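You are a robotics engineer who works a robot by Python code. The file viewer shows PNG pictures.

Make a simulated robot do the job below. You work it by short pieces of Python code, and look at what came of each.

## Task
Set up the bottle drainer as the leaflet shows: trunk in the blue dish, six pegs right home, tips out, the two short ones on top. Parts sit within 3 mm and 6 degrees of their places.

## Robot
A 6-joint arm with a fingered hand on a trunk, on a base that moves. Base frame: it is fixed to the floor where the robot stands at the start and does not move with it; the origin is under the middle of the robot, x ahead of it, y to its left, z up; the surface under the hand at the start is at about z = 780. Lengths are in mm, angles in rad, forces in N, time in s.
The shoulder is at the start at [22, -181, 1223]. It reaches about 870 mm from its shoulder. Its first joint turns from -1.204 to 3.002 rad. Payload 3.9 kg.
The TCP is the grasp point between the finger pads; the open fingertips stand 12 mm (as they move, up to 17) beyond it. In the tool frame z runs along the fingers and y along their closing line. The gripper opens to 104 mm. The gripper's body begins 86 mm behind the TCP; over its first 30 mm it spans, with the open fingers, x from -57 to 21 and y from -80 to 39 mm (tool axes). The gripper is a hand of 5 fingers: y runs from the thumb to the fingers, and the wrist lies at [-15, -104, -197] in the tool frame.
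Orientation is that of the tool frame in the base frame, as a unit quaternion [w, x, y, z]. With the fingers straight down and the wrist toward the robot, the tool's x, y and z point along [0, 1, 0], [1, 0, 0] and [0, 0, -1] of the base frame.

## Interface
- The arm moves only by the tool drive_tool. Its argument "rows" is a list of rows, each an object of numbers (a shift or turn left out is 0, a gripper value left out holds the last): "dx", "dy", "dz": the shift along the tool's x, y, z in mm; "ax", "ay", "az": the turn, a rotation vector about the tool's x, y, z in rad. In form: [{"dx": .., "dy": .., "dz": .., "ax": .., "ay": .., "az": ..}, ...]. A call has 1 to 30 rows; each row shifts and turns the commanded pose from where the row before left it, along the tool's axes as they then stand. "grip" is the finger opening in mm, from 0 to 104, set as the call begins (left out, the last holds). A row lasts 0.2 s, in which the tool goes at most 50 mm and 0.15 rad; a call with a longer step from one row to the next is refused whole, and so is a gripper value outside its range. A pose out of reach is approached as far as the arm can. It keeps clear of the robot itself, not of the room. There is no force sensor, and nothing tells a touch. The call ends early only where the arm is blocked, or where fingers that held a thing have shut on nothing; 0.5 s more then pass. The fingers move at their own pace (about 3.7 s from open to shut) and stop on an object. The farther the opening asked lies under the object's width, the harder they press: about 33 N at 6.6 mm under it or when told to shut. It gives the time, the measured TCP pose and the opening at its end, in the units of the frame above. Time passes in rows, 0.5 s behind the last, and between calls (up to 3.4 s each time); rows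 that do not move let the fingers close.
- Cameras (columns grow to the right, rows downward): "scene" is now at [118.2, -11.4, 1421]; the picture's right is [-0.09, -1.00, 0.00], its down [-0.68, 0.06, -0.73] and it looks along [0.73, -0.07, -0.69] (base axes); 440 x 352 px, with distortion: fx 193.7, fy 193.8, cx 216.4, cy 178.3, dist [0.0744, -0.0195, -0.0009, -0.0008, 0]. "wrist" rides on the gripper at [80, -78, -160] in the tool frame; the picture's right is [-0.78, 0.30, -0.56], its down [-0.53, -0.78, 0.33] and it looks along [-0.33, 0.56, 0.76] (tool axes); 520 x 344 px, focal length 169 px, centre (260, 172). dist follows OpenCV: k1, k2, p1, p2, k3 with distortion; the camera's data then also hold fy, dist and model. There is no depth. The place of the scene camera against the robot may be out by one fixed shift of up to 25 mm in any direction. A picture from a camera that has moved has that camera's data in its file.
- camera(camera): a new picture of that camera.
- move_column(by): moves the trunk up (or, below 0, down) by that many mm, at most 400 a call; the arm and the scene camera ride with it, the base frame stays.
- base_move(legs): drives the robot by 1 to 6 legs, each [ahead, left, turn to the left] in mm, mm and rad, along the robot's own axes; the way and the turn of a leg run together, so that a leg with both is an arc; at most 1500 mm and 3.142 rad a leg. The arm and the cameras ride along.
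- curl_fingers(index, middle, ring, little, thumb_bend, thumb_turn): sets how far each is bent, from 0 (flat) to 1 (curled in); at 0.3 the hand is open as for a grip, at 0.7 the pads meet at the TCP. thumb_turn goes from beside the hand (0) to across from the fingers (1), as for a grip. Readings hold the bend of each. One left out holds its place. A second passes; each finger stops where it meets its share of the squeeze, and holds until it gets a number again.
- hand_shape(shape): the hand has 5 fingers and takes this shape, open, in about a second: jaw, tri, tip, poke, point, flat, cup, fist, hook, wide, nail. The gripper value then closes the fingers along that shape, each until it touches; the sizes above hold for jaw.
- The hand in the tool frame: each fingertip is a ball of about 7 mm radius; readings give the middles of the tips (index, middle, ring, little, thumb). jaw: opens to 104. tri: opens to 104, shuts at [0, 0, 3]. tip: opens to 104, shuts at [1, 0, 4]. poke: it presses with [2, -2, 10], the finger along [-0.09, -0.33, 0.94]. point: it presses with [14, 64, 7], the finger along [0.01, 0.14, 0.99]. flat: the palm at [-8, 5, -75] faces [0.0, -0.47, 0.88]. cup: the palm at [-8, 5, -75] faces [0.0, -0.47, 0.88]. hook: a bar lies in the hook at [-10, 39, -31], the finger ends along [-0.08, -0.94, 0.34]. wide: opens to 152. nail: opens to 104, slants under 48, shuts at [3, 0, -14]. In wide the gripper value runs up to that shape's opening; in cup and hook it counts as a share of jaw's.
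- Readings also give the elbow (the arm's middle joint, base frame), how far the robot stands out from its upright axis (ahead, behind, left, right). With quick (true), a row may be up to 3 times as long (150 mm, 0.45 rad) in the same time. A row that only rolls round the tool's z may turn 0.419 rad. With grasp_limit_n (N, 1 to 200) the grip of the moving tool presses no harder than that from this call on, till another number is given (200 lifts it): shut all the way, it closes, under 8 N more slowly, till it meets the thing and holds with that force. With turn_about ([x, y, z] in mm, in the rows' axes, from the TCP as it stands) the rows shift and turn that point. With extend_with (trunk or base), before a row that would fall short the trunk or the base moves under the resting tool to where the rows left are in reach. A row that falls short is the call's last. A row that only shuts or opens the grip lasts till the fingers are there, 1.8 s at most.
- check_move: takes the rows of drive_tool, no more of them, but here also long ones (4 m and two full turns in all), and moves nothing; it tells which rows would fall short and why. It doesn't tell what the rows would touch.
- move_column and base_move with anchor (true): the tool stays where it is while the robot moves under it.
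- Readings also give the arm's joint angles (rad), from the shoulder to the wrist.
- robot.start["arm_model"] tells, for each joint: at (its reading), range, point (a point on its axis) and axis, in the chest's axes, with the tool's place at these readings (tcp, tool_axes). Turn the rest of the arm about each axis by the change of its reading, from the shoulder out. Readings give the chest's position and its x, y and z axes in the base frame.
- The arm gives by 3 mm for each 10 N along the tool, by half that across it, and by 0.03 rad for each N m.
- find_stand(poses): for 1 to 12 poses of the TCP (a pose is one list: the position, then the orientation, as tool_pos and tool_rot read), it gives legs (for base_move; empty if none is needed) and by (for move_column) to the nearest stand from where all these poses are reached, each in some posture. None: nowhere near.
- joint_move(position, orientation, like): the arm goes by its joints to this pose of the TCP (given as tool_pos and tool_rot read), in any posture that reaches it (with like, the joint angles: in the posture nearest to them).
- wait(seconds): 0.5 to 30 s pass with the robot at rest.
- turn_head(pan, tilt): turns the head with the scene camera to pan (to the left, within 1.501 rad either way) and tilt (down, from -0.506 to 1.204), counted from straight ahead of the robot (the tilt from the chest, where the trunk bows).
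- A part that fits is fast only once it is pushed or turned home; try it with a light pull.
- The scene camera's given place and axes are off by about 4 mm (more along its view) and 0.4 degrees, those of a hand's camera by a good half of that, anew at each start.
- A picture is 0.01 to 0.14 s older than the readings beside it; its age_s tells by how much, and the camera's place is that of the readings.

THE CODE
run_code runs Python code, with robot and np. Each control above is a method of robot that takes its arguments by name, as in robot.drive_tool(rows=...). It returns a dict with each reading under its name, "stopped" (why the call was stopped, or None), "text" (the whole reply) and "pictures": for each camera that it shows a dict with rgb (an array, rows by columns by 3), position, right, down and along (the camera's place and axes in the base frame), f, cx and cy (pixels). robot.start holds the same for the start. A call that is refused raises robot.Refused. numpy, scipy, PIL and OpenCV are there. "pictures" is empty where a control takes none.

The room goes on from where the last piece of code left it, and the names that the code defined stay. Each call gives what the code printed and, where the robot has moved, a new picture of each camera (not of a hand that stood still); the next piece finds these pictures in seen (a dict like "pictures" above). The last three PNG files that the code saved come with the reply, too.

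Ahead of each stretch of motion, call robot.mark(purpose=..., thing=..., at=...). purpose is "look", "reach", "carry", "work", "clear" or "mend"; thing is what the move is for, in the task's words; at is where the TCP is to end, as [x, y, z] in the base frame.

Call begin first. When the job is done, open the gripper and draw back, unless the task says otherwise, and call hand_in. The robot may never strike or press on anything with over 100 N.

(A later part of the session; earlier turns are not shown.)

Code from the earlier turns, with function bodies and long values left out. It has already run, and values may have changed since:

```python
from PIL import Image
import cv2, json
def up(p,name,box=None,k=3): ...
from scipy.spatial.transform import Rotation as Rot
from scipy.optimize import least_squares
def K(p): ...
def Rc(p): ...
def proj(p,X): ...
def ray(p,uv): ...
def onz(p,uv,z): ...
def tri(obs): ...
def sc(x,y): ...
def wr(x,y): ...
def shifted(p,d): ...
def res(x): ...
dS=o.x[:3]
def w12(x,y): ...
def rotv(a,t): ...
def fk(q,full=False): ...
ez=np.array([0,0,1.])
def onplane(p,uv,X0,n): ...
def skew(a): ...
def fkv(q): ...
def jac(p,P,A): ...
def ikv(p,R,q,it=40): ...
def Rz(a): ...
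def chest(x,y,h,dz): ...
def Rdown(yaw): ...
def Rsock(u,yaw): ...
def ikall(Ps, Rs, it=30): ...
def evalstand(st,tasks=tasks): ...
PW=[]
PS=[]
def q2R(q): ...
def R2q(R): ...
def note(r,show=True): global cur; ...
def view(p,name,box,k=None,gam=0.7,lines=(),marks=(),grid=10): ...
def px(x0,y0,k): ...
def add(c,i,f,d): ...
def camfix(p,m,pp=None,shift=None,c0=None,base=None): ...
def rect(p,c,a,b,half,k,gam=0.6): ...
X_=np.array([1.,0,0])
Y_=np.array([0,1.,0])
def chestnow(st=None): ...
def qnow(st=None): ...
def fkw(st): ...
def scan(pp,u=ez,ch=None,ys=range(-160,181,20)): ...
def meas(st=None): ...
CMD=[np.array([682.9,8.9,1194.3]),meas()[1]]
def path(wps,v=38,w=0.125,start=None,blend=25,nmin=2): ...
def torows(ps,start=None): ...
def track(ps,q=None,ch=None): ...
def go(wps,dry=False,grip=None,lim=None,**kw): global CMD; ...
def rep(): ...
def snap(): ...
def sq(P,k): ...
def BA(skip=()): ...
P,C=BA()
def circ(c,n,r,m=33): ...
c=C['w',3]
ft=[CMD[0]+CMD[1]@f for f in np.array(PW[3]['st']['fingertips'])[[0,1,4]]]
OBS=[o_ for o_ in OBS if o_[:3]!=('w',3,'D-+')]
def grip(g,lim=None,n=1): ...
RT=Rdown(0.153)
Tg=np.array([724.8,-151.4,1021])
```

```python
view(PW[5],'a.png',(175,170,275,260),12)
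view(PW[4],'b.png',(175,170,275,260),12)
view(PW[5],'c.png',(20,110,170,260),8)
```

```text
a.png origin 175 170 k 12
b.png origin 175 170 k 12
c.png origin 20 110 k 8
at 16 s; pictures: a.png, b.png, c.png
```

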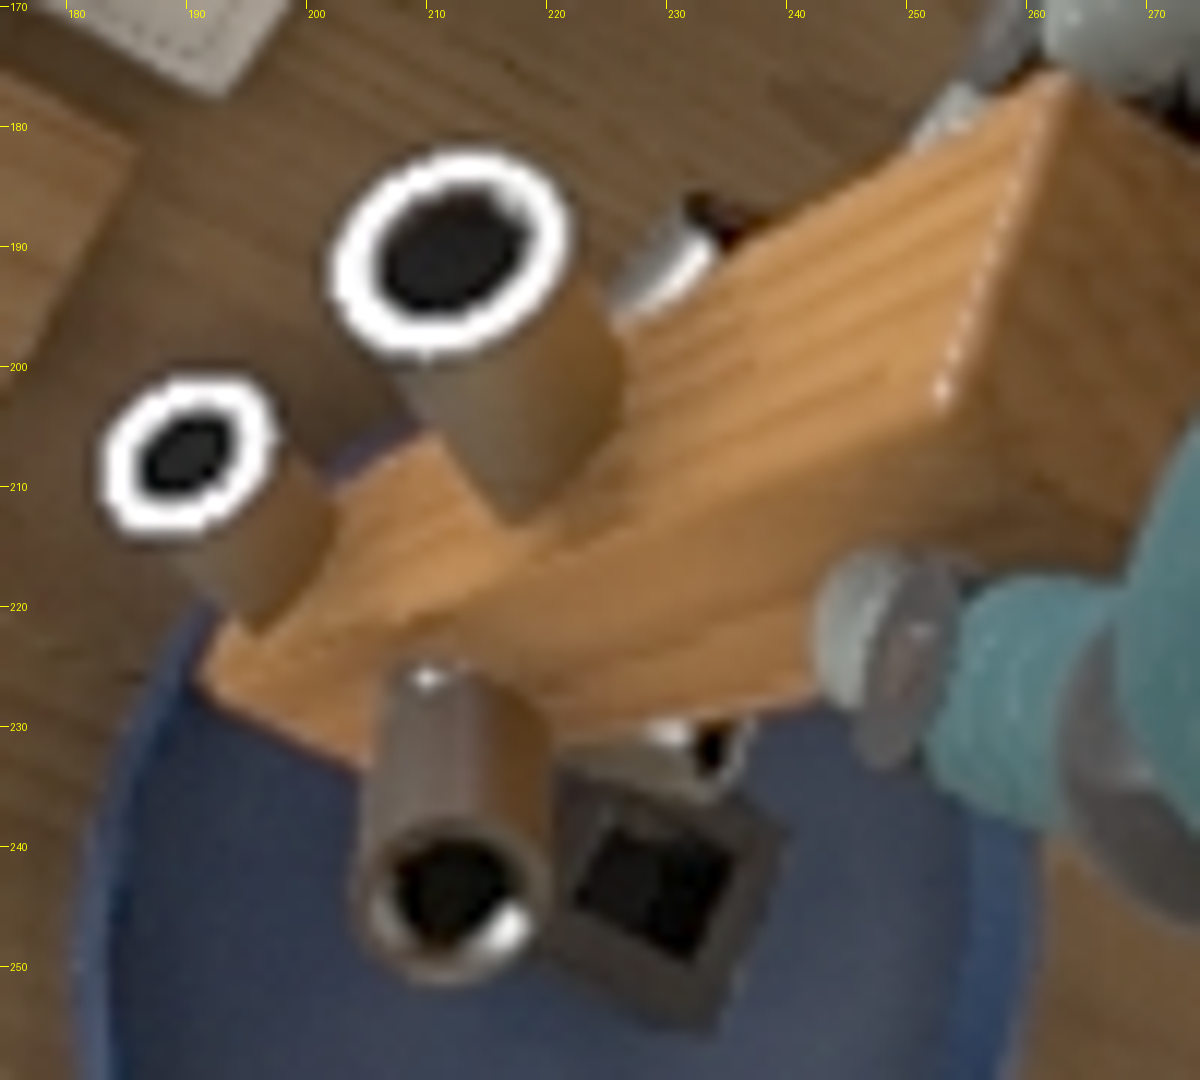

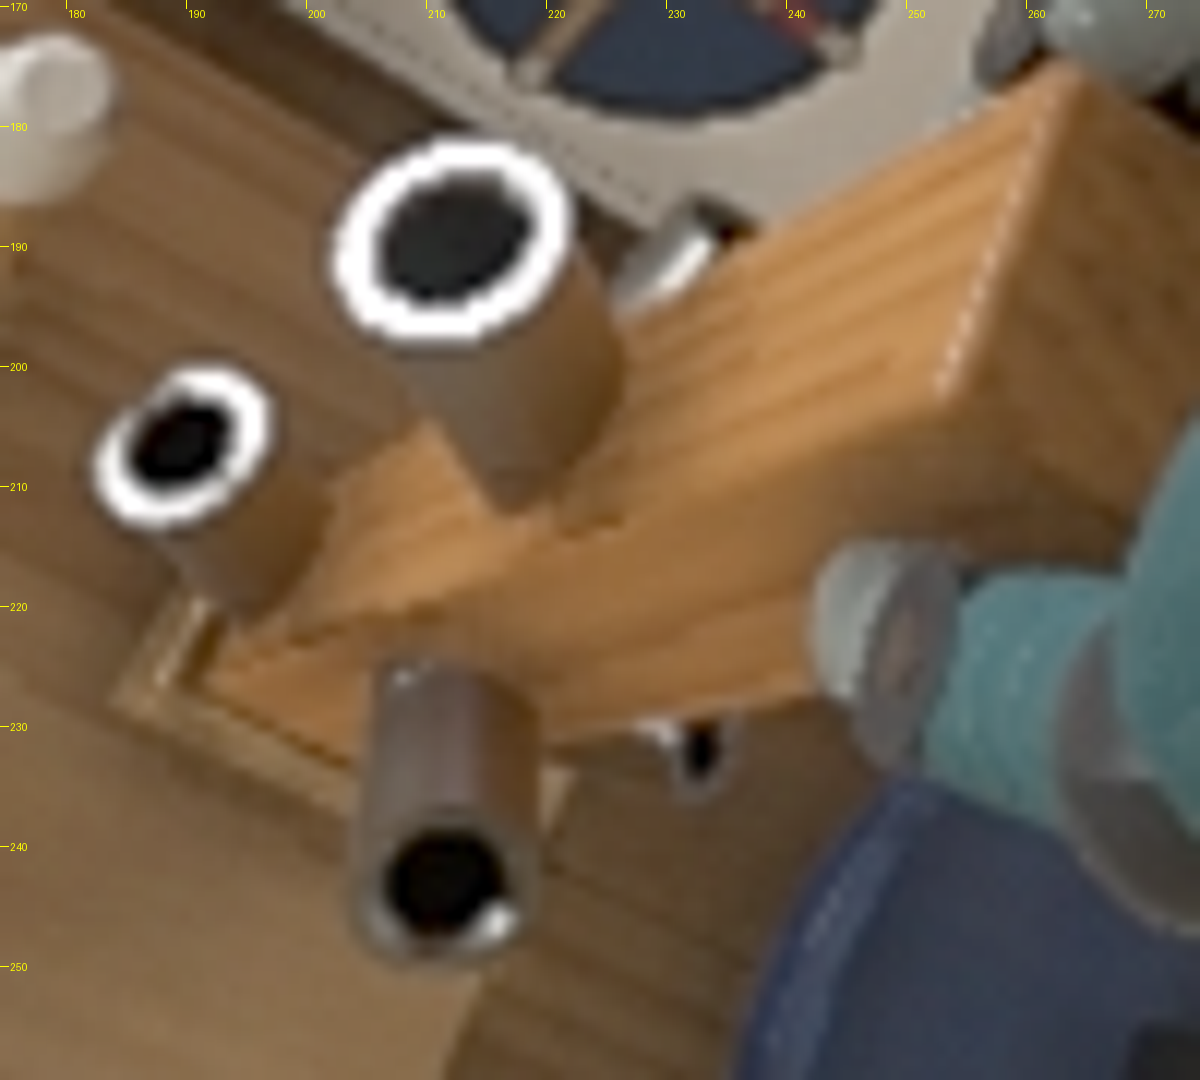

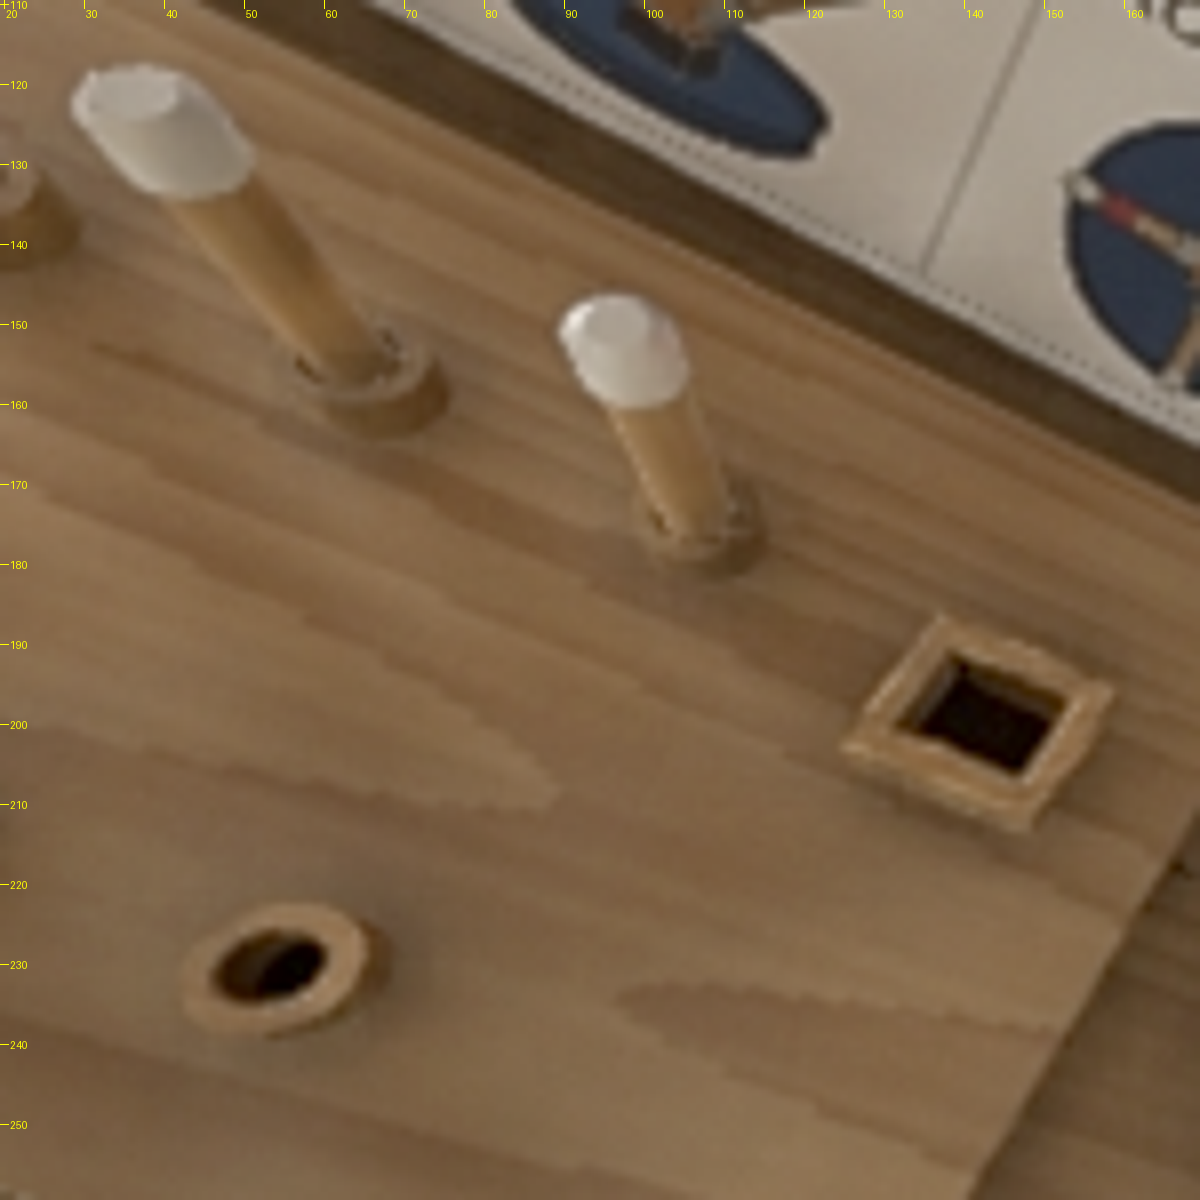

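```python
add('w',5,px(175,170,12),{'mL3':(450,252),'mL1':(188,455),'mN2':(452,899),'T-+':(940,406),'T++':(1060,66),'Ts-+':(194,684),'Dc':(655,890),'D+-':(794,832),'D--':(712,1040)})
add('w',4,px(175,170,12),{'mL3':(452,240),'mL1':(183,446),'mN2':(444,887),'T-+':(941,400),'T++':(1061,54),'Ts-+':(198,685),'H-+':(108,703)})
add('w',5,px(20,110,8),{'w3 tip':(162,132),'w4 tip':(625,351),'h3':(273,968),'H-+':(839,748),'H++':(940,613),'H+-':(1116,690),'H--':(1024,833),'h5':(352,358),'h6':(694,520)})
add('w',3,px(160,175,9),{'Ts-+':(228,490),'H-+':(178,497)})
add('w',3,px(0,115,6),{'h5':(784,420),'h6':(993,517)})
add('w',2,px(205,225,10),{'Ts-+':(153,378),'H-+':(110,375)})
add('w',0,w12,{'Ts-+':(255,560)})
add('s',5,px(170,130,9),{'mL3':(541,356),'mL1':(533,543),'mN2':(657,524),'Ts-+':(587,674),'Ts--':(659,673),'Hc':(363,720),'h3':(212,934),'h2':(46,958),'w4 tip':(177,594)})
CAMT=np.mean([q2R(p['st']['tool_rot']).T@(p['position']-p['st']['tool_pos']) for p in PW],0);CAMR=Rot.from_matrix([Rc(p)@q2R(p['st']['tool_rot']) for p in PW]).mean().as_matrix()
print(CAMT,CAMR);CAMT=np.array([80.3,-77.7,-159.7])
def toolcam(m):
    return camfix({'position':CAMT,'right':CAMR[0],'down':CAMR[1],'along':CAMR[2],'f':169.1,'cx':260.,'cy':172.},m,c0=-.5)
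def toolfromcam(p):
    R=Rot.from_matrix(Rc(p)).as_matrix().T@CAMR;return p['position']-R@CAMT,R
FT=[((8.7,42.3,4.4),(260.1,170.4)),((-8.0,42.2,3.5),(269.9,177.5))]
def tpt(G,k): # trunk frame: origin at shoulder centre
    if k[0]=='m': return {'L':Y_,'R':-Y_,'N':-X_,'F':X_}[k[1]]*G[2]+ez*(G[3]+G[4]*(int(k[2])-1))
    a=1 if k[-2]=='+' else -1;b=1 if k[-1]=='+' else -1
    return np.array([a*G[0]/2,b*G[0]/2,0 if k[1]=='s' else G[1]])
def tf(T,x): return T[:3]+Rot.from_rotvec(T[3:6]).apply(x)
TS={0:'T0',1:'T0',2:'T0',3:'T0',4:'T4',5:'T5'};BS={0:'b0',1:'b0'};DS={}
INIT={'mw':np.zeros(6),'ms':np.zeros(6),'sh':dS.copy(),'G':np.array([34,230,46.5,63,53.]),'D':np.array([738,-368,830,.03,44,52]),'H':np.array([725,-151,812,.15,38,46]),'Db':np.array([797.]),'T0':np.array([725,-151,815,0,0,.15]),'T4':np.array([725,-151,815,0,0,.15]),'T5':np.array([731,-275,891,0,0,.09])}
EXTRA=[]
from scipy.sparse import lil_matrix
def BA(show=None,pn=.5):
    par={k:INIT[k] for k in('mw','ms','sh','G','D','H','Db')}
    for c,i,k,uv in OBS:
        par[c+str(i)+'_']=INIT.get(c+str(i)+'_',np.zeros(6))
        if i in BS:par[BS[i]]=INIT.get(BS[i],np.zeros(3))
        if k[0] in 'Tm':par[TS[i]]=INIT[TS[i]]
        elif k[0] not in 'DH' and k not in par:
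            par[k]=INIT[k] if k in INIT else tri([((PW if c_=='w' else PS)[i_],u) for c_,i_,k_,u in OBS if k_==k])[0]
    ks=list(par);ix=np.cumsum([0]+[len(par[k]) for k in ks]);grp={}
    for o_ in OBS:grp.setdefault(o_[:2],[]).append(o_)
    order=[o_ for g in grp.values() for o_ in g]
    un=lambda x:{k:x[ix[j]:ix[j+1]] for j,k in enumerate(ks)}
    def cam(P,c,i):
        b=P[BS[i]] if i in BS else None
        return camfix(PW[i],P['mw'],P[c+str(i)+'_'],None,-.5,b) if c=='w' else camfix(PS[i],P['ms'],P[c+str(i)+'_'],Rz(PS[i]['st']['robot x, y, heading'][2])@P['sh'],None,b)
    def f(x):
        P=un(x);r=[]
        for (c,i),g in grp.items():
            Xs=[]
            if TS.get(i) in P:T=P[TS[i]];TR=Rot.from_rotvec(T[3:]).as_matrix()
            for _,_,k,uv in g:
                if k in('Dc','Hc'):X=P[k[0]][:3]-[0,0,1]
                elif k[:2]=='Db':X=sq(P['D'],k);X[2]=P['Db'][0]
                elif k[0] in 'HD':X=sq(P[k[0]],k)
                elif k[0] in 'Tm':X=T[:3]+TR@tpt(P['G'],k)
                else:X=P[k]
                Xs.append(X)
            sg=np.array([0.6 if 'foot' in o_[2] else 0.2 if o_[2][0] in 'm' and c=='w' else 0.3 for o_ in g])[:,None]
            r.append(((proj(cam(P,c,i),Xs)-[o_[3] for o_ in g])/sg).ravel())
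        r+=[P['mw']/np.r_[[1.8]*3,[.003]*3],P['ms']/np.r_[[3]*3,[.006]*3],P['sh']/15]+[P[b]/[1.5,1.5,.002] for b in set(BS.values()) if b in P]
        for c,i in grp:r.append(P[c+str(i)+'_']/np.r_[[pn]*3,[.0012]*3])
        r.append([(P[k][2]-780)/5 for k in('red1 foot','w1 foot','table BL')])
        r.append(((proj(toolcam(P['mw']),[a for a,b in FT])-[b for a,b in FT])/0.5).ravel())
        r+=[(P['T0'][:2]-P['H'][:2])/.7,P['T0'][3:5]/.005,(P['T4'][:3]-P['T0'][:3])/[1,1,.5]]
        for e in EXTRA:r.append(e(P))
        return np.concatenate(r)
    x0=np.concatenate([par[k] for k in ks]);f0=f(x0);sp=np.array([f(x0+1e-3*np.eye(1,len(x0),j)[0])!=f0 for j in range(len(x0))]).T
    from scipy.optimize._numdiff import approx_derivative,group_columns
    from scipy.sparse import csr_matrix
    sp=csr_matrix(sp);gc=group_columns(sp)
    o=least_squares(f,x0,jac=lambda x:approx_derivative(f,x,method='2-point',sparsity=(sp,gc)).toarray(),x_scale='jac',loss='soft_l1',f_scale=1.5,max_nfev=40)
    P=un(o.x);INIT.update(P);sd=un(np.sqrt(np.diag(np.linalg.pinv(o.jac.T@o.jac))))
    for k in ks:
        if (k in show if show else k[0]!='s' or k=='sh'):print(k,P[k].round(4 if len(P[k])!=3 or k in BS.values() else 1),sd[k].round(3 if len(P[k])!=3 else 1))
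    rr=o.fun[:2*len(OBS)].reshape(-1,2);print('rms',rr.std(),[(order[j][:3],rr[j].round(1)) for j in range(len(OBS)) if np.abs(rr[j]).max()>2.2])
    return P,{k:cam(P,*k) for k in grp}
P,C=BA()
def intool(i,X):
    tc=toolcam(P['mw']);c=C['w',i];return (np.asarray(X)-c['position'])@Rc(c).T@Rc(tc)+tc['position']
for i in(4,5):
    T=P[TS[i]];a=intool(i,tf(T,[[0,0,-22],[0,0,0],[0,0,P['G'][1]],[100,0,0]]));print(a[:3],a[3]-a[1])
for i in(3,4,5):
    p,R=toolfromcam(PW[i]);cp,cR=PW[i]['st']['cmd'];print(cR.T@(p-cp),Rot.from_matrix(cR.T@R).as_rotvec())
```

```text
[  80.924  -77.668 -159.37 ] [[-0.777  0.296 -0.556]
 [-0.534 -0.777  0.333]
 [-0.333  0.556  0.762]]
mw [-0.362 -0.626 -0.851  0.006  0.001 -0.001] [0.635 0.696 1.69  0.003 0.002 0.002]
ms [ 3.373  1.9   -1.992  0.012 -0.007 -0.002] [3.508 3.12  3.119 0.005 0.003 0.003]
sh [-8.1 -4.7 -0. ] [3.5 3.9 4.6]
G [ 33.594 233.853  45.298  62.43   55.118] [0.31  2.597 0.272 1.974 0.58 ]
D [ 731.991 -370.29   830.905    0.043   44.083   51.118] [1.55  1.614 2.658 0.007 0.423 0.562]
H [ 719.427 -149.74   810.745    0.142   43.511   48.162] [1.455 1.026 3.381 0.01  0.689 0.665]
Db [798.502] [2.851]
b0 [ 0.716 -0.595 -0.   ] [0.8 1.1 0. ]
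red1 tip [622.6 241.3 861.1] [1.7 1.7 3. ]
red1 foot [623.4 240.8 779.7] [1.9 2.1 3.6]
w1 tip [632.4 167.7 899.9] [1.6 1.3 2.7]
w1 foot [632.1 166.3 779.8] [1.9 1.9 3.7]
red2 tip [641.4  92.5 871.6] [1.4 1.1 2.2]
red2 foot [641.7  93.3 789. ] [1.7 1.8 3.9]
w2 tip [708.6  85.3 910.9] [1.5 1.1 2.3]
w3 tip [718.   10.8 911.1] [1.4 1.  2.1]
h1 [588.6  68.8 810.2] [1.4 1.1 2.4]
h2 [598.8  -5.3 810. ] [1.4 1.1 2.4]
board BL [766.9 168.3 787.1] [1.9 1.6 3. ]
leaf TL [ 950.   237.8 1034.6] [5.7 3.4 4.1]
leaf BL [787.2 212.5 784.2] [2.  1.7 3. ]
table BL [971.3 505.3 773.9] [4.6 4.6 4.8]
w0_ [-0.056  0.166 -0.205  0.     0.001  0.001] [0.479 0.495 0.439 0.001 0.001 0.001]
board FL [530.8 132.8 798.6] [1.6 1.9 6.8]
w4 tip [727.8 -63.7 912. ] [1.4 0.9 2.1]
h3 [608.8 -79.7 809.3] [1.3 1.  2.5]
T0 [ 719.995 -151.236  814.389   -0.      -0.001    0.144] [1.422 1.057 3.202 0.003 0.003 0.005]
w2_ [-0.327 -0.061 -0.041  0.    -0.001 -0.002] [0.496 0.462 0.427 0.001 0.001 0.001]
w3_ [ 0.062 -0.771  0.424  0.001 -0.001  0.001] [0.392 0.514 0.427 0.001 0.001 0.001]
board FR [ 578.5 -229.9  787.7] [1.4 2.  5.1]
w4_ [ 0.106  0.392 -0.025 -0.     0.    -0.001] [0.421 0.484 0.446 0.001 0.001 0.001]
w5_ [ 0.3    0.18  -0.052 -0.001  0.     0.   ] [0.467 0.469 0.453 0.001 0.001 0.001]
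T5 [ 725.678 -275.106  887.764   -0.005    0.021    0.084] [1.445 1.182 3.177 0.004 0.005 0.006]
T4 [ 720.491 -151.84   814.389   -0.004    0.017    0.135] [1.442 1.075 3.209 0.004 0.004 0.007]
h5 [716.8   9.3 810. ] [1.8 1.9 4.4]
h6 [726.2 -65.2 812.4] [1.7 1.3 4.3]
rms 1.1236180542349423 [(('w', 0, 'T-+'), array([-2.9, -0.2])), (('w', 0, 'Ts-+'), array([-3.4,  1. ])), (('w', 2, 'T++'), array([-0.8,  2.3])), (('w', 3, 'h5'), array([ 0.8, -2.8])), (('w', 4, 'H-+'), array([ 2.5, -1.2])), (('w', 5, 'Ts-+'), array([0.7, 3.7])), (('w', 5, 'Dc'), array([ 0. , -2.9])), (('w', 5, 'H-+'), array([-2.4,  3.5])), (('w', 5, 'h5'), array([-0.6,  2.3])), (('s', 5, 'Ts-+'), array([ 1.3, -6.6])), (('s', 5, 'Ts--'), array([ 0.5, -8.2])), (('s', 5, 'Hc'), array([0.1, 6.3]))]
[[ -0.413  -2.986 228.844]
 [ -0.306  -2.648 206.847]
 [  0.831   0.95  -26.976]] [-1.534 99.977  1.531]
[[ -1.673  -4.064 229.869]
 [ -1.518  -3.639 207.874]
 [  0.132   0.868 -25.93 ]] [-1.04  99.976  1.92 ]
[ 0.971 -1.686 -0.808] [-0.     0.003  0.002]
[-0.478 -1.518 -0.284] [0.002 0.002 0.003]
[ 1.029 -1.669  1.331] [ 0.003  0.003 -0.004]
at 16 s; pictures: none, as the robot has not moved
```

```python
OBS=[o_ for o_ in OBS if not(o_[2][0]=='H' and o_[2]!='Hc') and not(o_[0]=='s' and o_[2][:2]=='Ts') and o_[2] not in('h5','h6')]
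add('w',5,px(20,110,8),{'Hc':(987,713),'H-+':(895,722),'H++':(957,651),'H+-':(1072,701),'H--':(1022,779)})
INIT['H']=np.array([724,-151,818,.14,22,30])
P,C=BA()
for i in(4,5):
    T=P[TS[i]];a=intool(i,tf(T,[[0,0,-22],[0,0,0],[0,0,P['G'][1]],[100,0,0]]));print(a[:3],a[3]-a[1])
def sockdir(k,al=np.radians(35)): return {'L':Y_,'R':-Y_,'N':-X_,'F':X_}[k[-2]]*np.sin(al)+ez*np.cos(al)
SK=['mL1','mR1','mN2','mF2','mL3','mR3']
def trunklines(T,G,al=np.radians(35),ro=10.5):
    L=[];cs=['++','+-','--','-+','++']
    for pre in('T','Ts'):L.append(tf(T,[tpt(G,pre+c) for c in cs]))
    for c in cs:L.append(tf(T,[tpt(G,'T'+c),tpt(G,'Ts'+c)]))
    for k in SK:
        m=tpt(G,k);u=sockdir(k,al);L+= [tf(T,circ(m,u,ro)),tf(T,circ(m,u,6.5))]
        cc=circ(m,u,ro);d=np.r_[u[:2],0]/np.sin(al);L.append(tf(T,cc-((cc@d-G[0]/2)/np.sin(al))[:,None]*u))
    return L
def dishlines(D): return [np.array([sq(np.r_[D[:4],a,b],c) for c in['++','+-','--','-+','++']]) for a,b in[(D[4],D[5]),(21,29)]]
view(C['w',5],'a.png',(175,170,275,260),12,lines=trunklines(P['T5'],P['G'])+dishlines(P['D']))
view(C['w',3],'b.png',(160,175,290,290),9,lines=trunklines(P['T0'],P['G'])+dishlines(P['D']))
view(C['s',2],'c.png',(185,160,275,230),13,lines=trunklines(P['T0'],P['G'])+dishlines(P['D']))
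```

```text
mw [-0.374 -0.456 -0.725  0.005  0.001 -0.001] [0.635 0.691 1.665 0.003 0.002 0.002]
ms [ 3.32   2.009 -2.047  0.011 -0.007 -0.003] [3.495 3.154 3.137 0.004 0.003 0.003]
sh [-8.7 -4.6 -0.7] [3.5 3.9 4.6]
G [ 33.873 228.45   45.331  57.495  54.819] [0.311 2.606 0.262 2.021 0.564]
D [ 732.561 -370.845  829.787    0.043   44.16    51.229] [1.543 1.608 2.652 0.007 0.424 0.564]
H [ 720.066 -150.777  824.203    0.117   22.696   31.437] [1.433 1.03  3.272 0.018 0.705 0.698]
Db [797.281] [2.845]
b0 [ 0.552 -0.601 -0.   ] [0.8 1.1 0. ]
red1 tip [622.7 241.4 861. ] [1.7 1.7 2.9]
red1 foot [623.6 240.8 779.7] [1.9 2.1 3.5]
w1 tip [632.6 167.8 899.7] [1.5 1.3 2.7]
w1 foot [632.3 166.4 779.6] [1.9 1.9 3.7]
red2 tip [641.6  92.6 871.2] [1.4 1.1 2.2]
red2 foot [642.   93.4 788.6] [1.7 1.8 3.9]
w2 tip [708.8  85.4 910.6] [1.5 1.1 2.3]
w3 tip [718.4  10.8 910.7] [1.4 1.  2.1]
h1 [588.8  68.9 809.6] [1.4 1.2 2.4]
h2 [599.1  -5.3 809.4] [1.4 1.1 2.4]
board BL [767.2 168.4 787. ] [1.9 1.6 3. ]
leaf TL [ 949.4  237.4 1035.3] [5.7 3.4 4.1]
leaf BL [787.4 212.6 784.2] [2.  1.7 3. ]
table BL [971.  504.9 774.8] [4.4 4.5 4.6]
w0_ [-0.068  0.171 -0.255  0.     0.001  0.   ] [0.48  0.496 0.448 0.001 0.001 0.001]
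board FL [531.  132.8 798.3] [1.6 1.9 6.8]
w4 tip [728.2 -63.7 911.4] [1.4 0.9 2.1]
h3 [609.2 -79.7 808.6] [1.3 1.  2.5]
T0 [ 720.122 -151.137  818.766    0.002    0.001    0.144] [1.395 1.028 3.148 0.003 0.003 0.005]
w2_ [-0.324 -0.043 -0.08   0.001 -0.001 -0.002] [0.494 0.461 0.43  0.001 0.001 0.001]
w3_ [ 0.107 -0.817  0.405  0.001 -0.001  0.001] [0.393 0.522 0.425 0.001 0.001 0.001]
board FR [ 578.8 -230.1  786.7] [1.4 2.  5.1]
w4_ [ 0.029  0.476 -0.026 -0.     0.001 -0.   ] [0.417 0.508 0.447 0.001 0.001 0.001]
w5_ [ 0.358  0.113  0.041 -0.001 -0.    -0.   ] [0.482 0.461 0.453 0.001 0.001 0.001]
T5 [ 726.148 -275.137  893.437   -0.005    0.02     0.085] [1.423 1.189 3.156 0.004 0.005 0.006]
T4 [ 720.262 -151.474  818.781   -0.001    0.021    0.134] [1.413 1.062 3.149 0.004 0.004 0.006]
rms 0.7632596363965325 [(('w', 0, 'T-+'), array([-3. , -0.1])), (('w', 0, 'T++'), array([-2.2, -1. ])), (('w', 5, 'Ts-+'), array([2.6, 3. ])), (('w', 5, 'Dc'), array([-0.1, -2.7]))]
[[ -0.114  -3.086 224.414]
 [ -0.08   -2.681 202.418]
 [  0.276   1.516 -25.993]] [-1.665 99.969  1.835]
[[ -1.58   -3.778 224.334]
 [ -1.434  -3.372 202.338]
 [  0.076   0.837 -26.068]] [-1.    99.978  1.836]
a.png origin 175 170 k 12
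b.png origin 160 175 k 9
c.png origin 185 160 k 13
at 16 s; pictures: a.png, b.png, c.png
```

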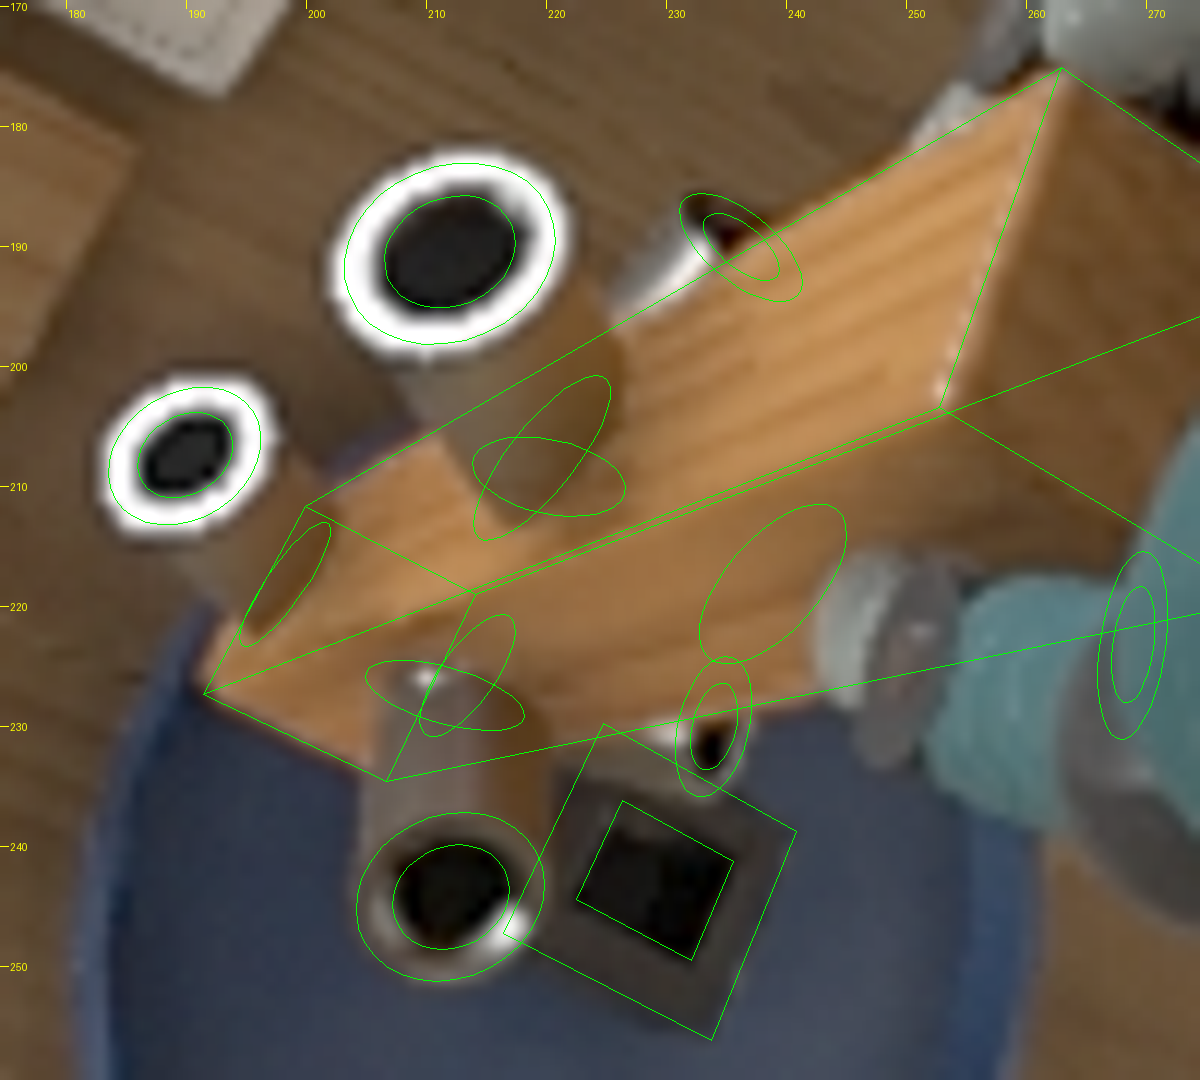

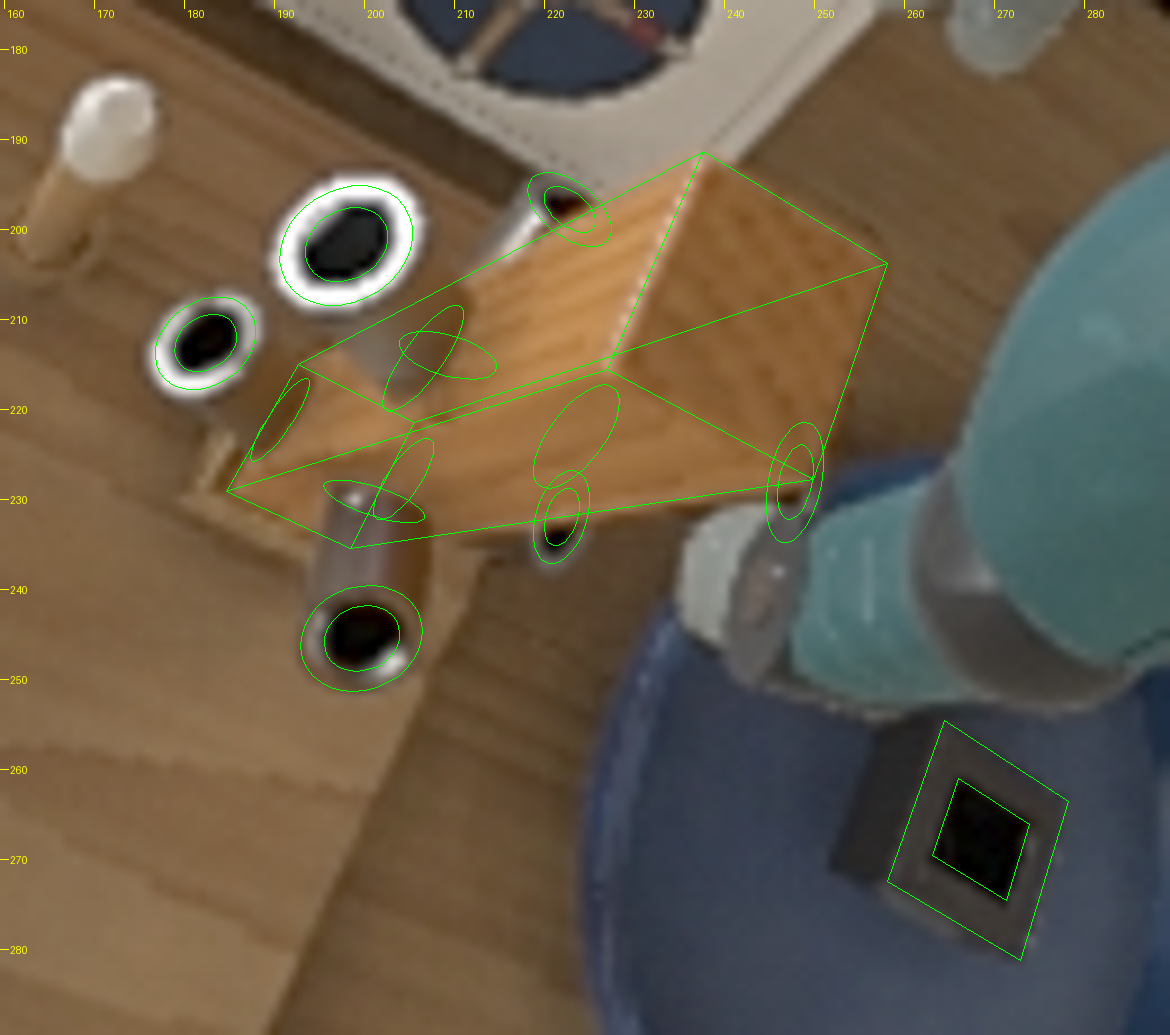

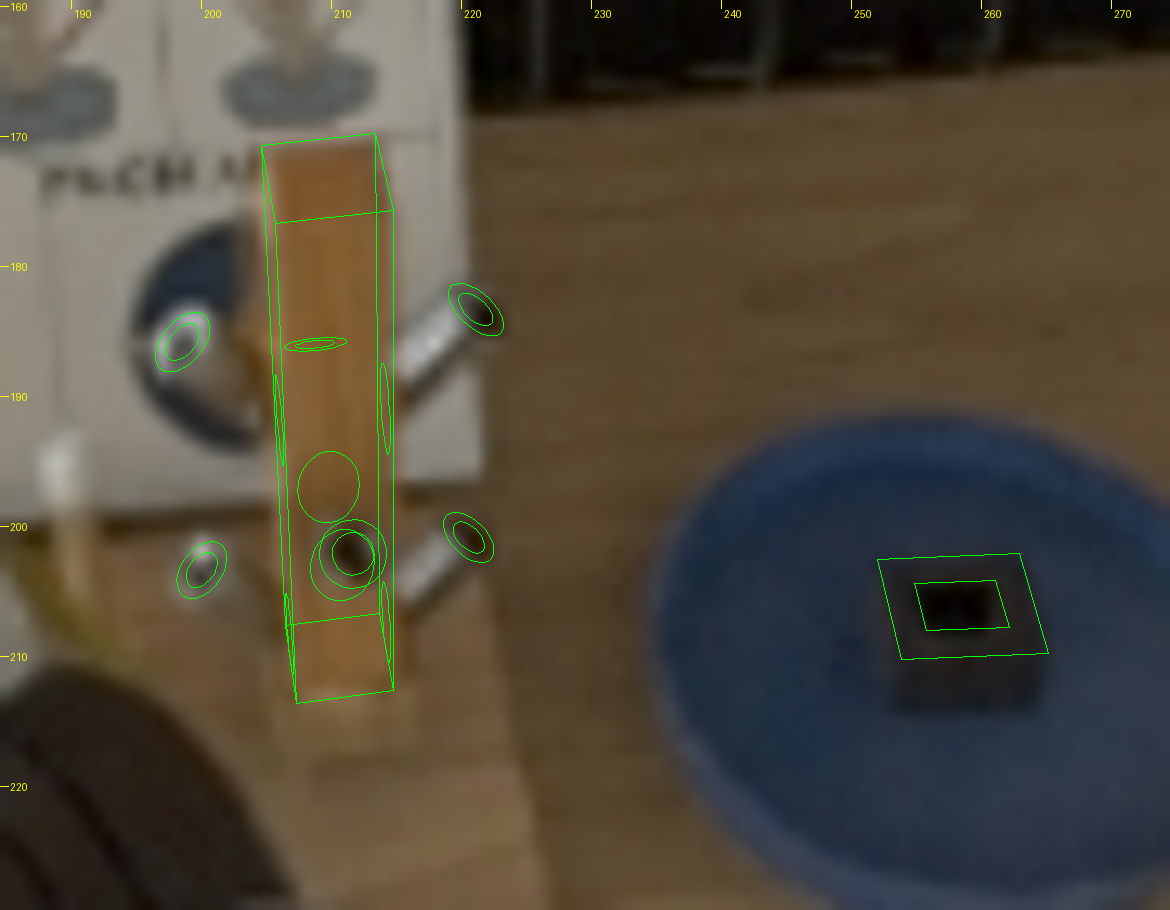

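```python
def retarget(T,pos,R,cmd=None):
    cp,cR=cmd or CMD;dR=R@Rot.from_rotvec(T[3:6]).as_matrix().T
    return np.asarray(pos)+dR@(cp-T[:3]),dR@cR
p_,R_=retarget(P['T5'],P['D'][:3]+[0,0,38],Rz(P['D'][3]));print(p_)
go([(p_+[0,0,22],R_),(p_,R_)],v=22,blend=12)
snap()
TS[6]='T6';INIT['T6']=np.r_[P['D'][:3]+[0,0,38],0,0,P['D'][3]]
def wc(i): return camfix(PW[i],P['mw'],None,None,-.5,P.get(BS.get(i)))
def scn(i): return camfix(PS[i],P['ms'],None,Rz(PS[i]['st']['robot x, y, heading'][2])@P['sh'],None,P.get(BS.get(i)))
view(wc(6),'a.png',(175,170,275,260),12,lines=trunklines(INIT['T6'],P['G'],np.radians(40))+dishlines(P['D']))
view(wc(6),'b.png',(175,170,275,260),12,gam=.5)
view(scn(6),'c.png',(225,150,295,235),12,gam=.5)
```

```text
[ 733.359 -371.871 1071.404]
rows 8 err 0.000 sv 0.21 margin 0.29 qend [ 0.25  0.85  1.86  0.55 -1.44  0.57]
t 17.5 cmd [ 733.4 -371.9 1071.4] meas-cmd (tool) [-0.1 -0.9 -1.3] [-0.001  0.003  0.001] gap 25.3 chest z 1342.0
snap 6 [-0.1 -0.9 -1.3] cam in cmd [  80.5  -78.9 -160.5] gap 25.3 [[7.5, 20.1, 3.6], [-8.9, 20.3, 3.7], [-24.1, -4.4, -66.8], [-36.5, -5.0, -69.8], [-1.4, -24.5, 3.4]]
a.png origin 175 170 k 12
b.png origin 175 170 k 12
c.png origin 225 150 k 12
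at 18 s; pictures: scene, wrist, a.png, b.png, c.png
```

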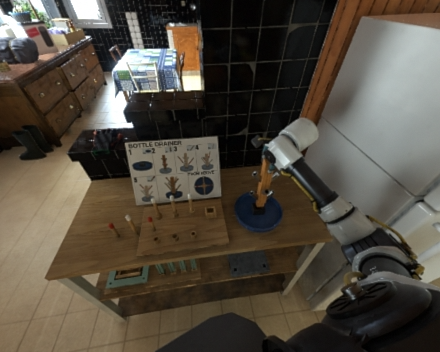

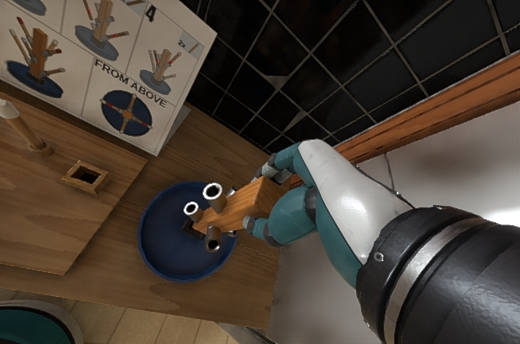

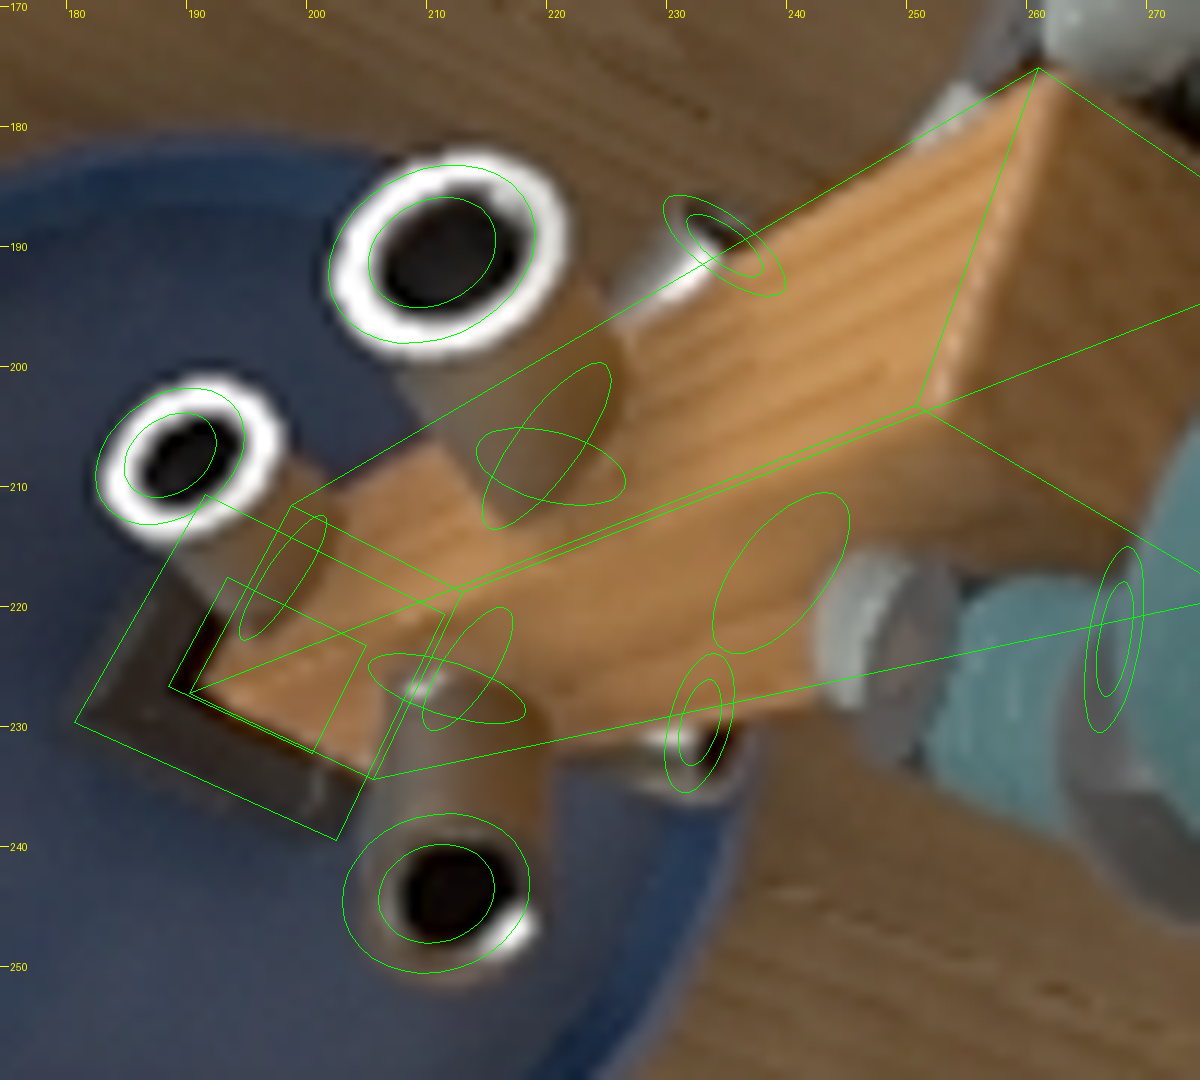

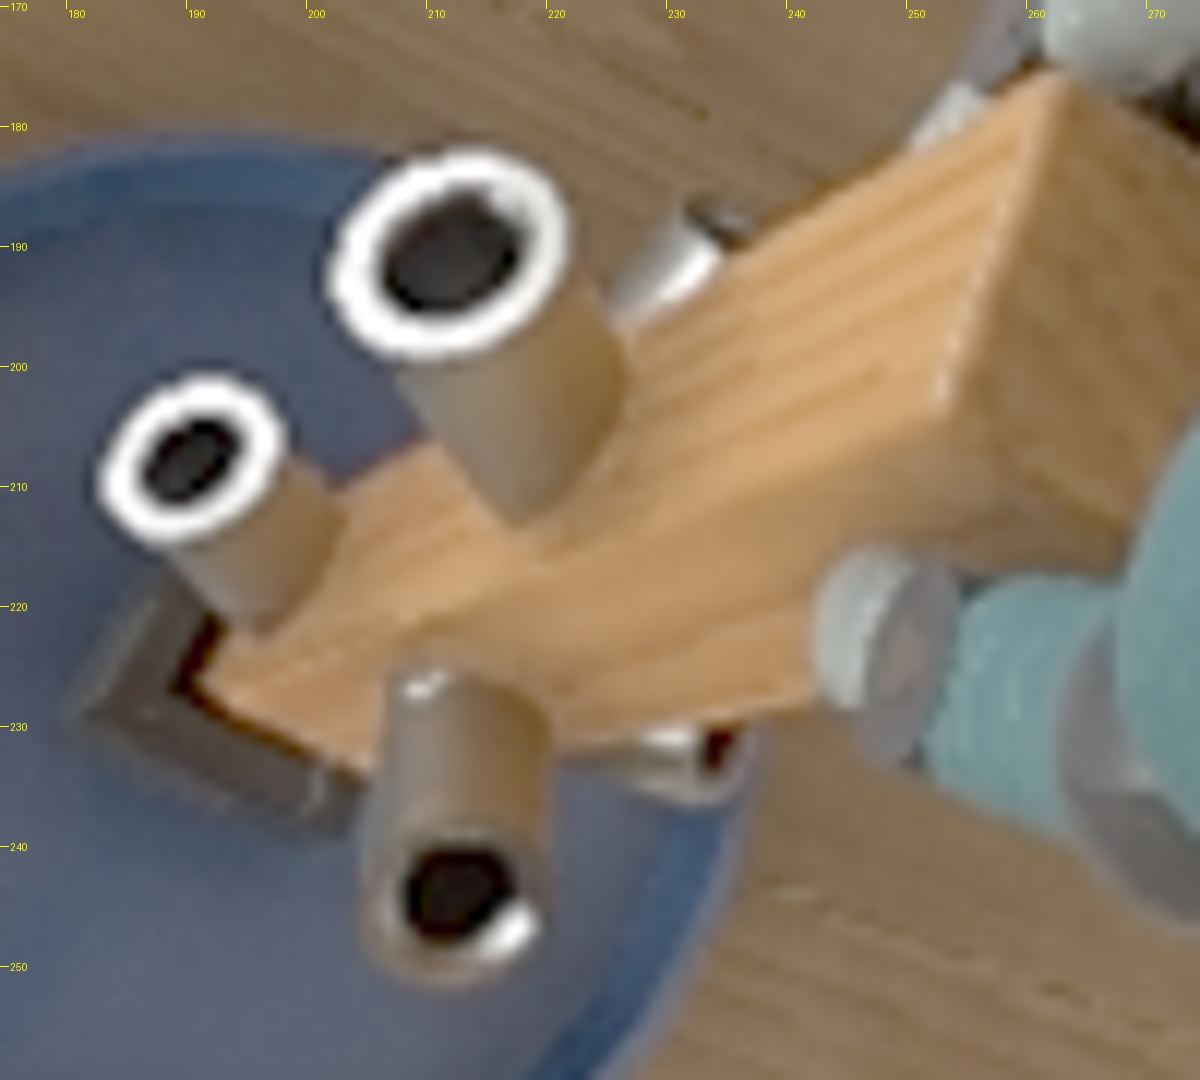

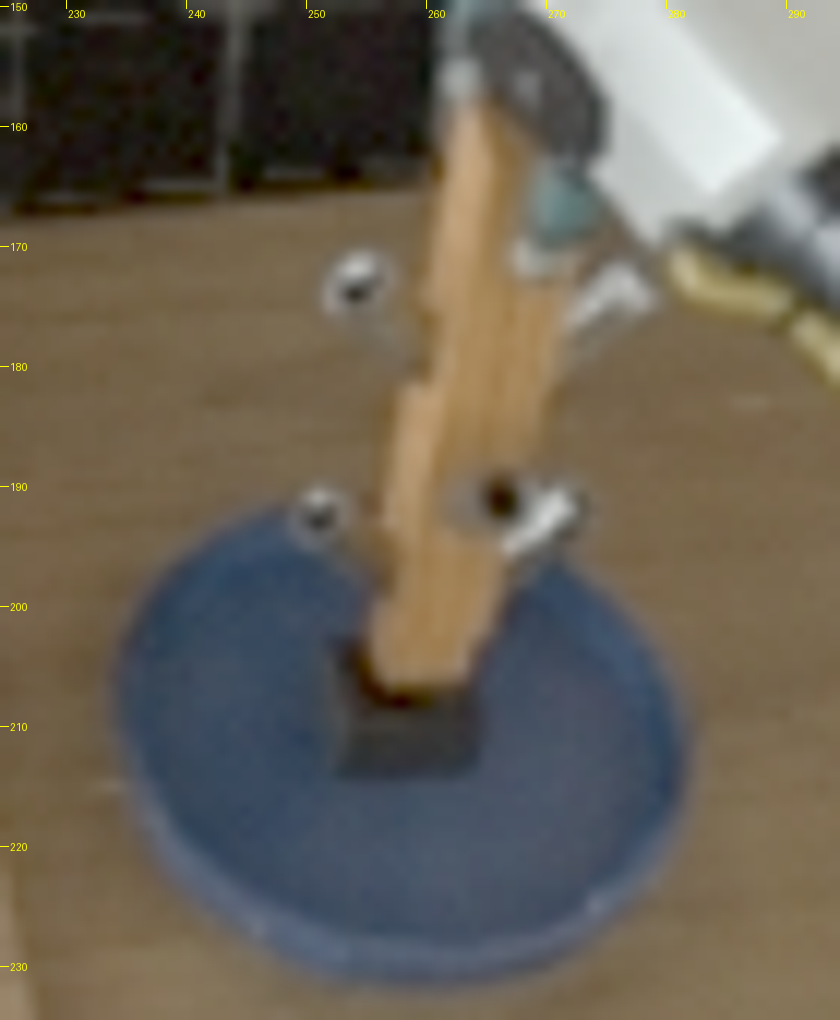

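```python
add('w',6,px(175,170,12),{'mL3':(448,254),'mL1':(191,459),'mN2':(455,899),'T-+':(940,408),'T++':(1060,66),'Ts-+':(192,686),'D-+':(76,716),'D--':(338,838)})
add('s',6,px(225,150,12),{'mL3':(357,287),'mL1':(320,516),'mN2':(501,500),'Db-+':(334,779)})
def blob(p,uv,r=6,dark=True,thr=None):
    g=cv2.resize(p['rgb'].astype('float32')@np.float32([.3,.59,.11]),None,fx=4,fy=4,interpolation=cv2.INTER_CUBIC)
    c=((np.array(uv)+.5)*4-.5).round().astype(int);x0,y0=max(c[0]-4*r,0),max(c[1]-4*r,0);w=g[y0:c[1]+4*r+1,x0:c[0]+4*r+1]
    if thr is None:thr=(np.percentile(w,3)+np.percentile(w,65))/2
    n,lab=cv2.connectedComponents((w<thr).astype('uint8'));yy,xx=np.nonzero(lab==lab[c[1]-y0,c[0]-x0])
    return (np.array([xx.mean()+x0,yy.mean()+y0])+.5)/4-.5
u=proj(wc(6),P['H'][:3])[0];print(u,blob(PW[6],u,14));u=proj(wc(5),P['H'][:3])[0];print(u,blob(PW[5],u,14))
P,C=BA(show=['mw','G','D','T5','T6','w6_'])
for i in(5,6):
    T=P[TS[i]];a=intool(i,tf(T,[[0,0,-26],[0,0,0],[0,0,P['G'][1]],[100,0,0]]));print(a[:3],a[3]-a[1])
print(tf(P['T6'],[0,0,-26])-P['D'][:3])
ten=[tf(P['T6'],[[a*10,b*14,z] for a,b in[(1,1),(1,-1),(-1,-1),(-1,1),(1,1)]]) for z in(-26,)]
view(C['s',6],'c.png',(240,180,280,220),24,gam=.5,lines=trunklines(P['T6'],P['G'],np.radians(40))+dishlines(P['D'])+ten)
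view(C['w',6],'a.png',(175,195,225,245),22,gam=.5,lines=trunklines(P['T6'],P['G'],np.radians(40))[:7]+dishlines(P['D']))
```

```text
[ 85.201 174.418] [ 85.449 174.664]
[143.133 198.262] [142.548 198.874]
mw [-0.412 -0.393 -0.855  0.005  0.001 -0.001] [0.627 0.669 1.686 0.002 0.002 0.002]
G [ 33.847 229.68   45.285  58.611  54.793] [0.286 2.46  0.236 1.935 0.512]
D [ 732.733 -370.762  830.301    0.043   44.112   51.3  ] [1.421 1.196 2.256 0.006 0.396 0.486]
T5 [ 726.284 -275.239  892.604   -0.006    0.019    0.085] [1.396 1.086 3.026 0.004 0.005 0.006]
w6_ [-0.167  0.029 -0.133  0.     0.     0.   ] [0.46  0.462 0.496 0.001 0.001 0.001]
T6 [ 732.628 -373.079  868.72    -0.006   -0.003    0.044] [1.436 1.26  3.02  0.005 0.005 0.006]
rms 0.7961073270585777 [(('w', 0, 'T-+'), array([-3. , -0.2])), (('w', 0, 'T++'), array([-2.2, -1. ])), (('w', 0, 'Ts-+'), array([-2.4,  0.5])), (('w', 5, 'Ts-+'), array([2.3, 3.1])), (('w', 5, 'Dc'), array([-0.1, -2.8])), (('w', 6, 'Ts-+'), array([3.5, 3. ]))]
[[ -1.759  -3.885 229.227]
 [ -1.559  -3.423 203.232]
 [  0.206   0.658 -26.405]] [-0.965 99.98   1.769]
[[ -2.225  -3.855 229.327]
 [ -1.974  -3.389 203.333]
 [  0.241   0.726 -26.3  ]] [-0.36  99.983  1.788]
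[-0.036 -2.47  12.419]
c.png origin 240 180 k 24
a.png origin 175 195 k 22
at 18 s; pictures: c.png, a.png
```

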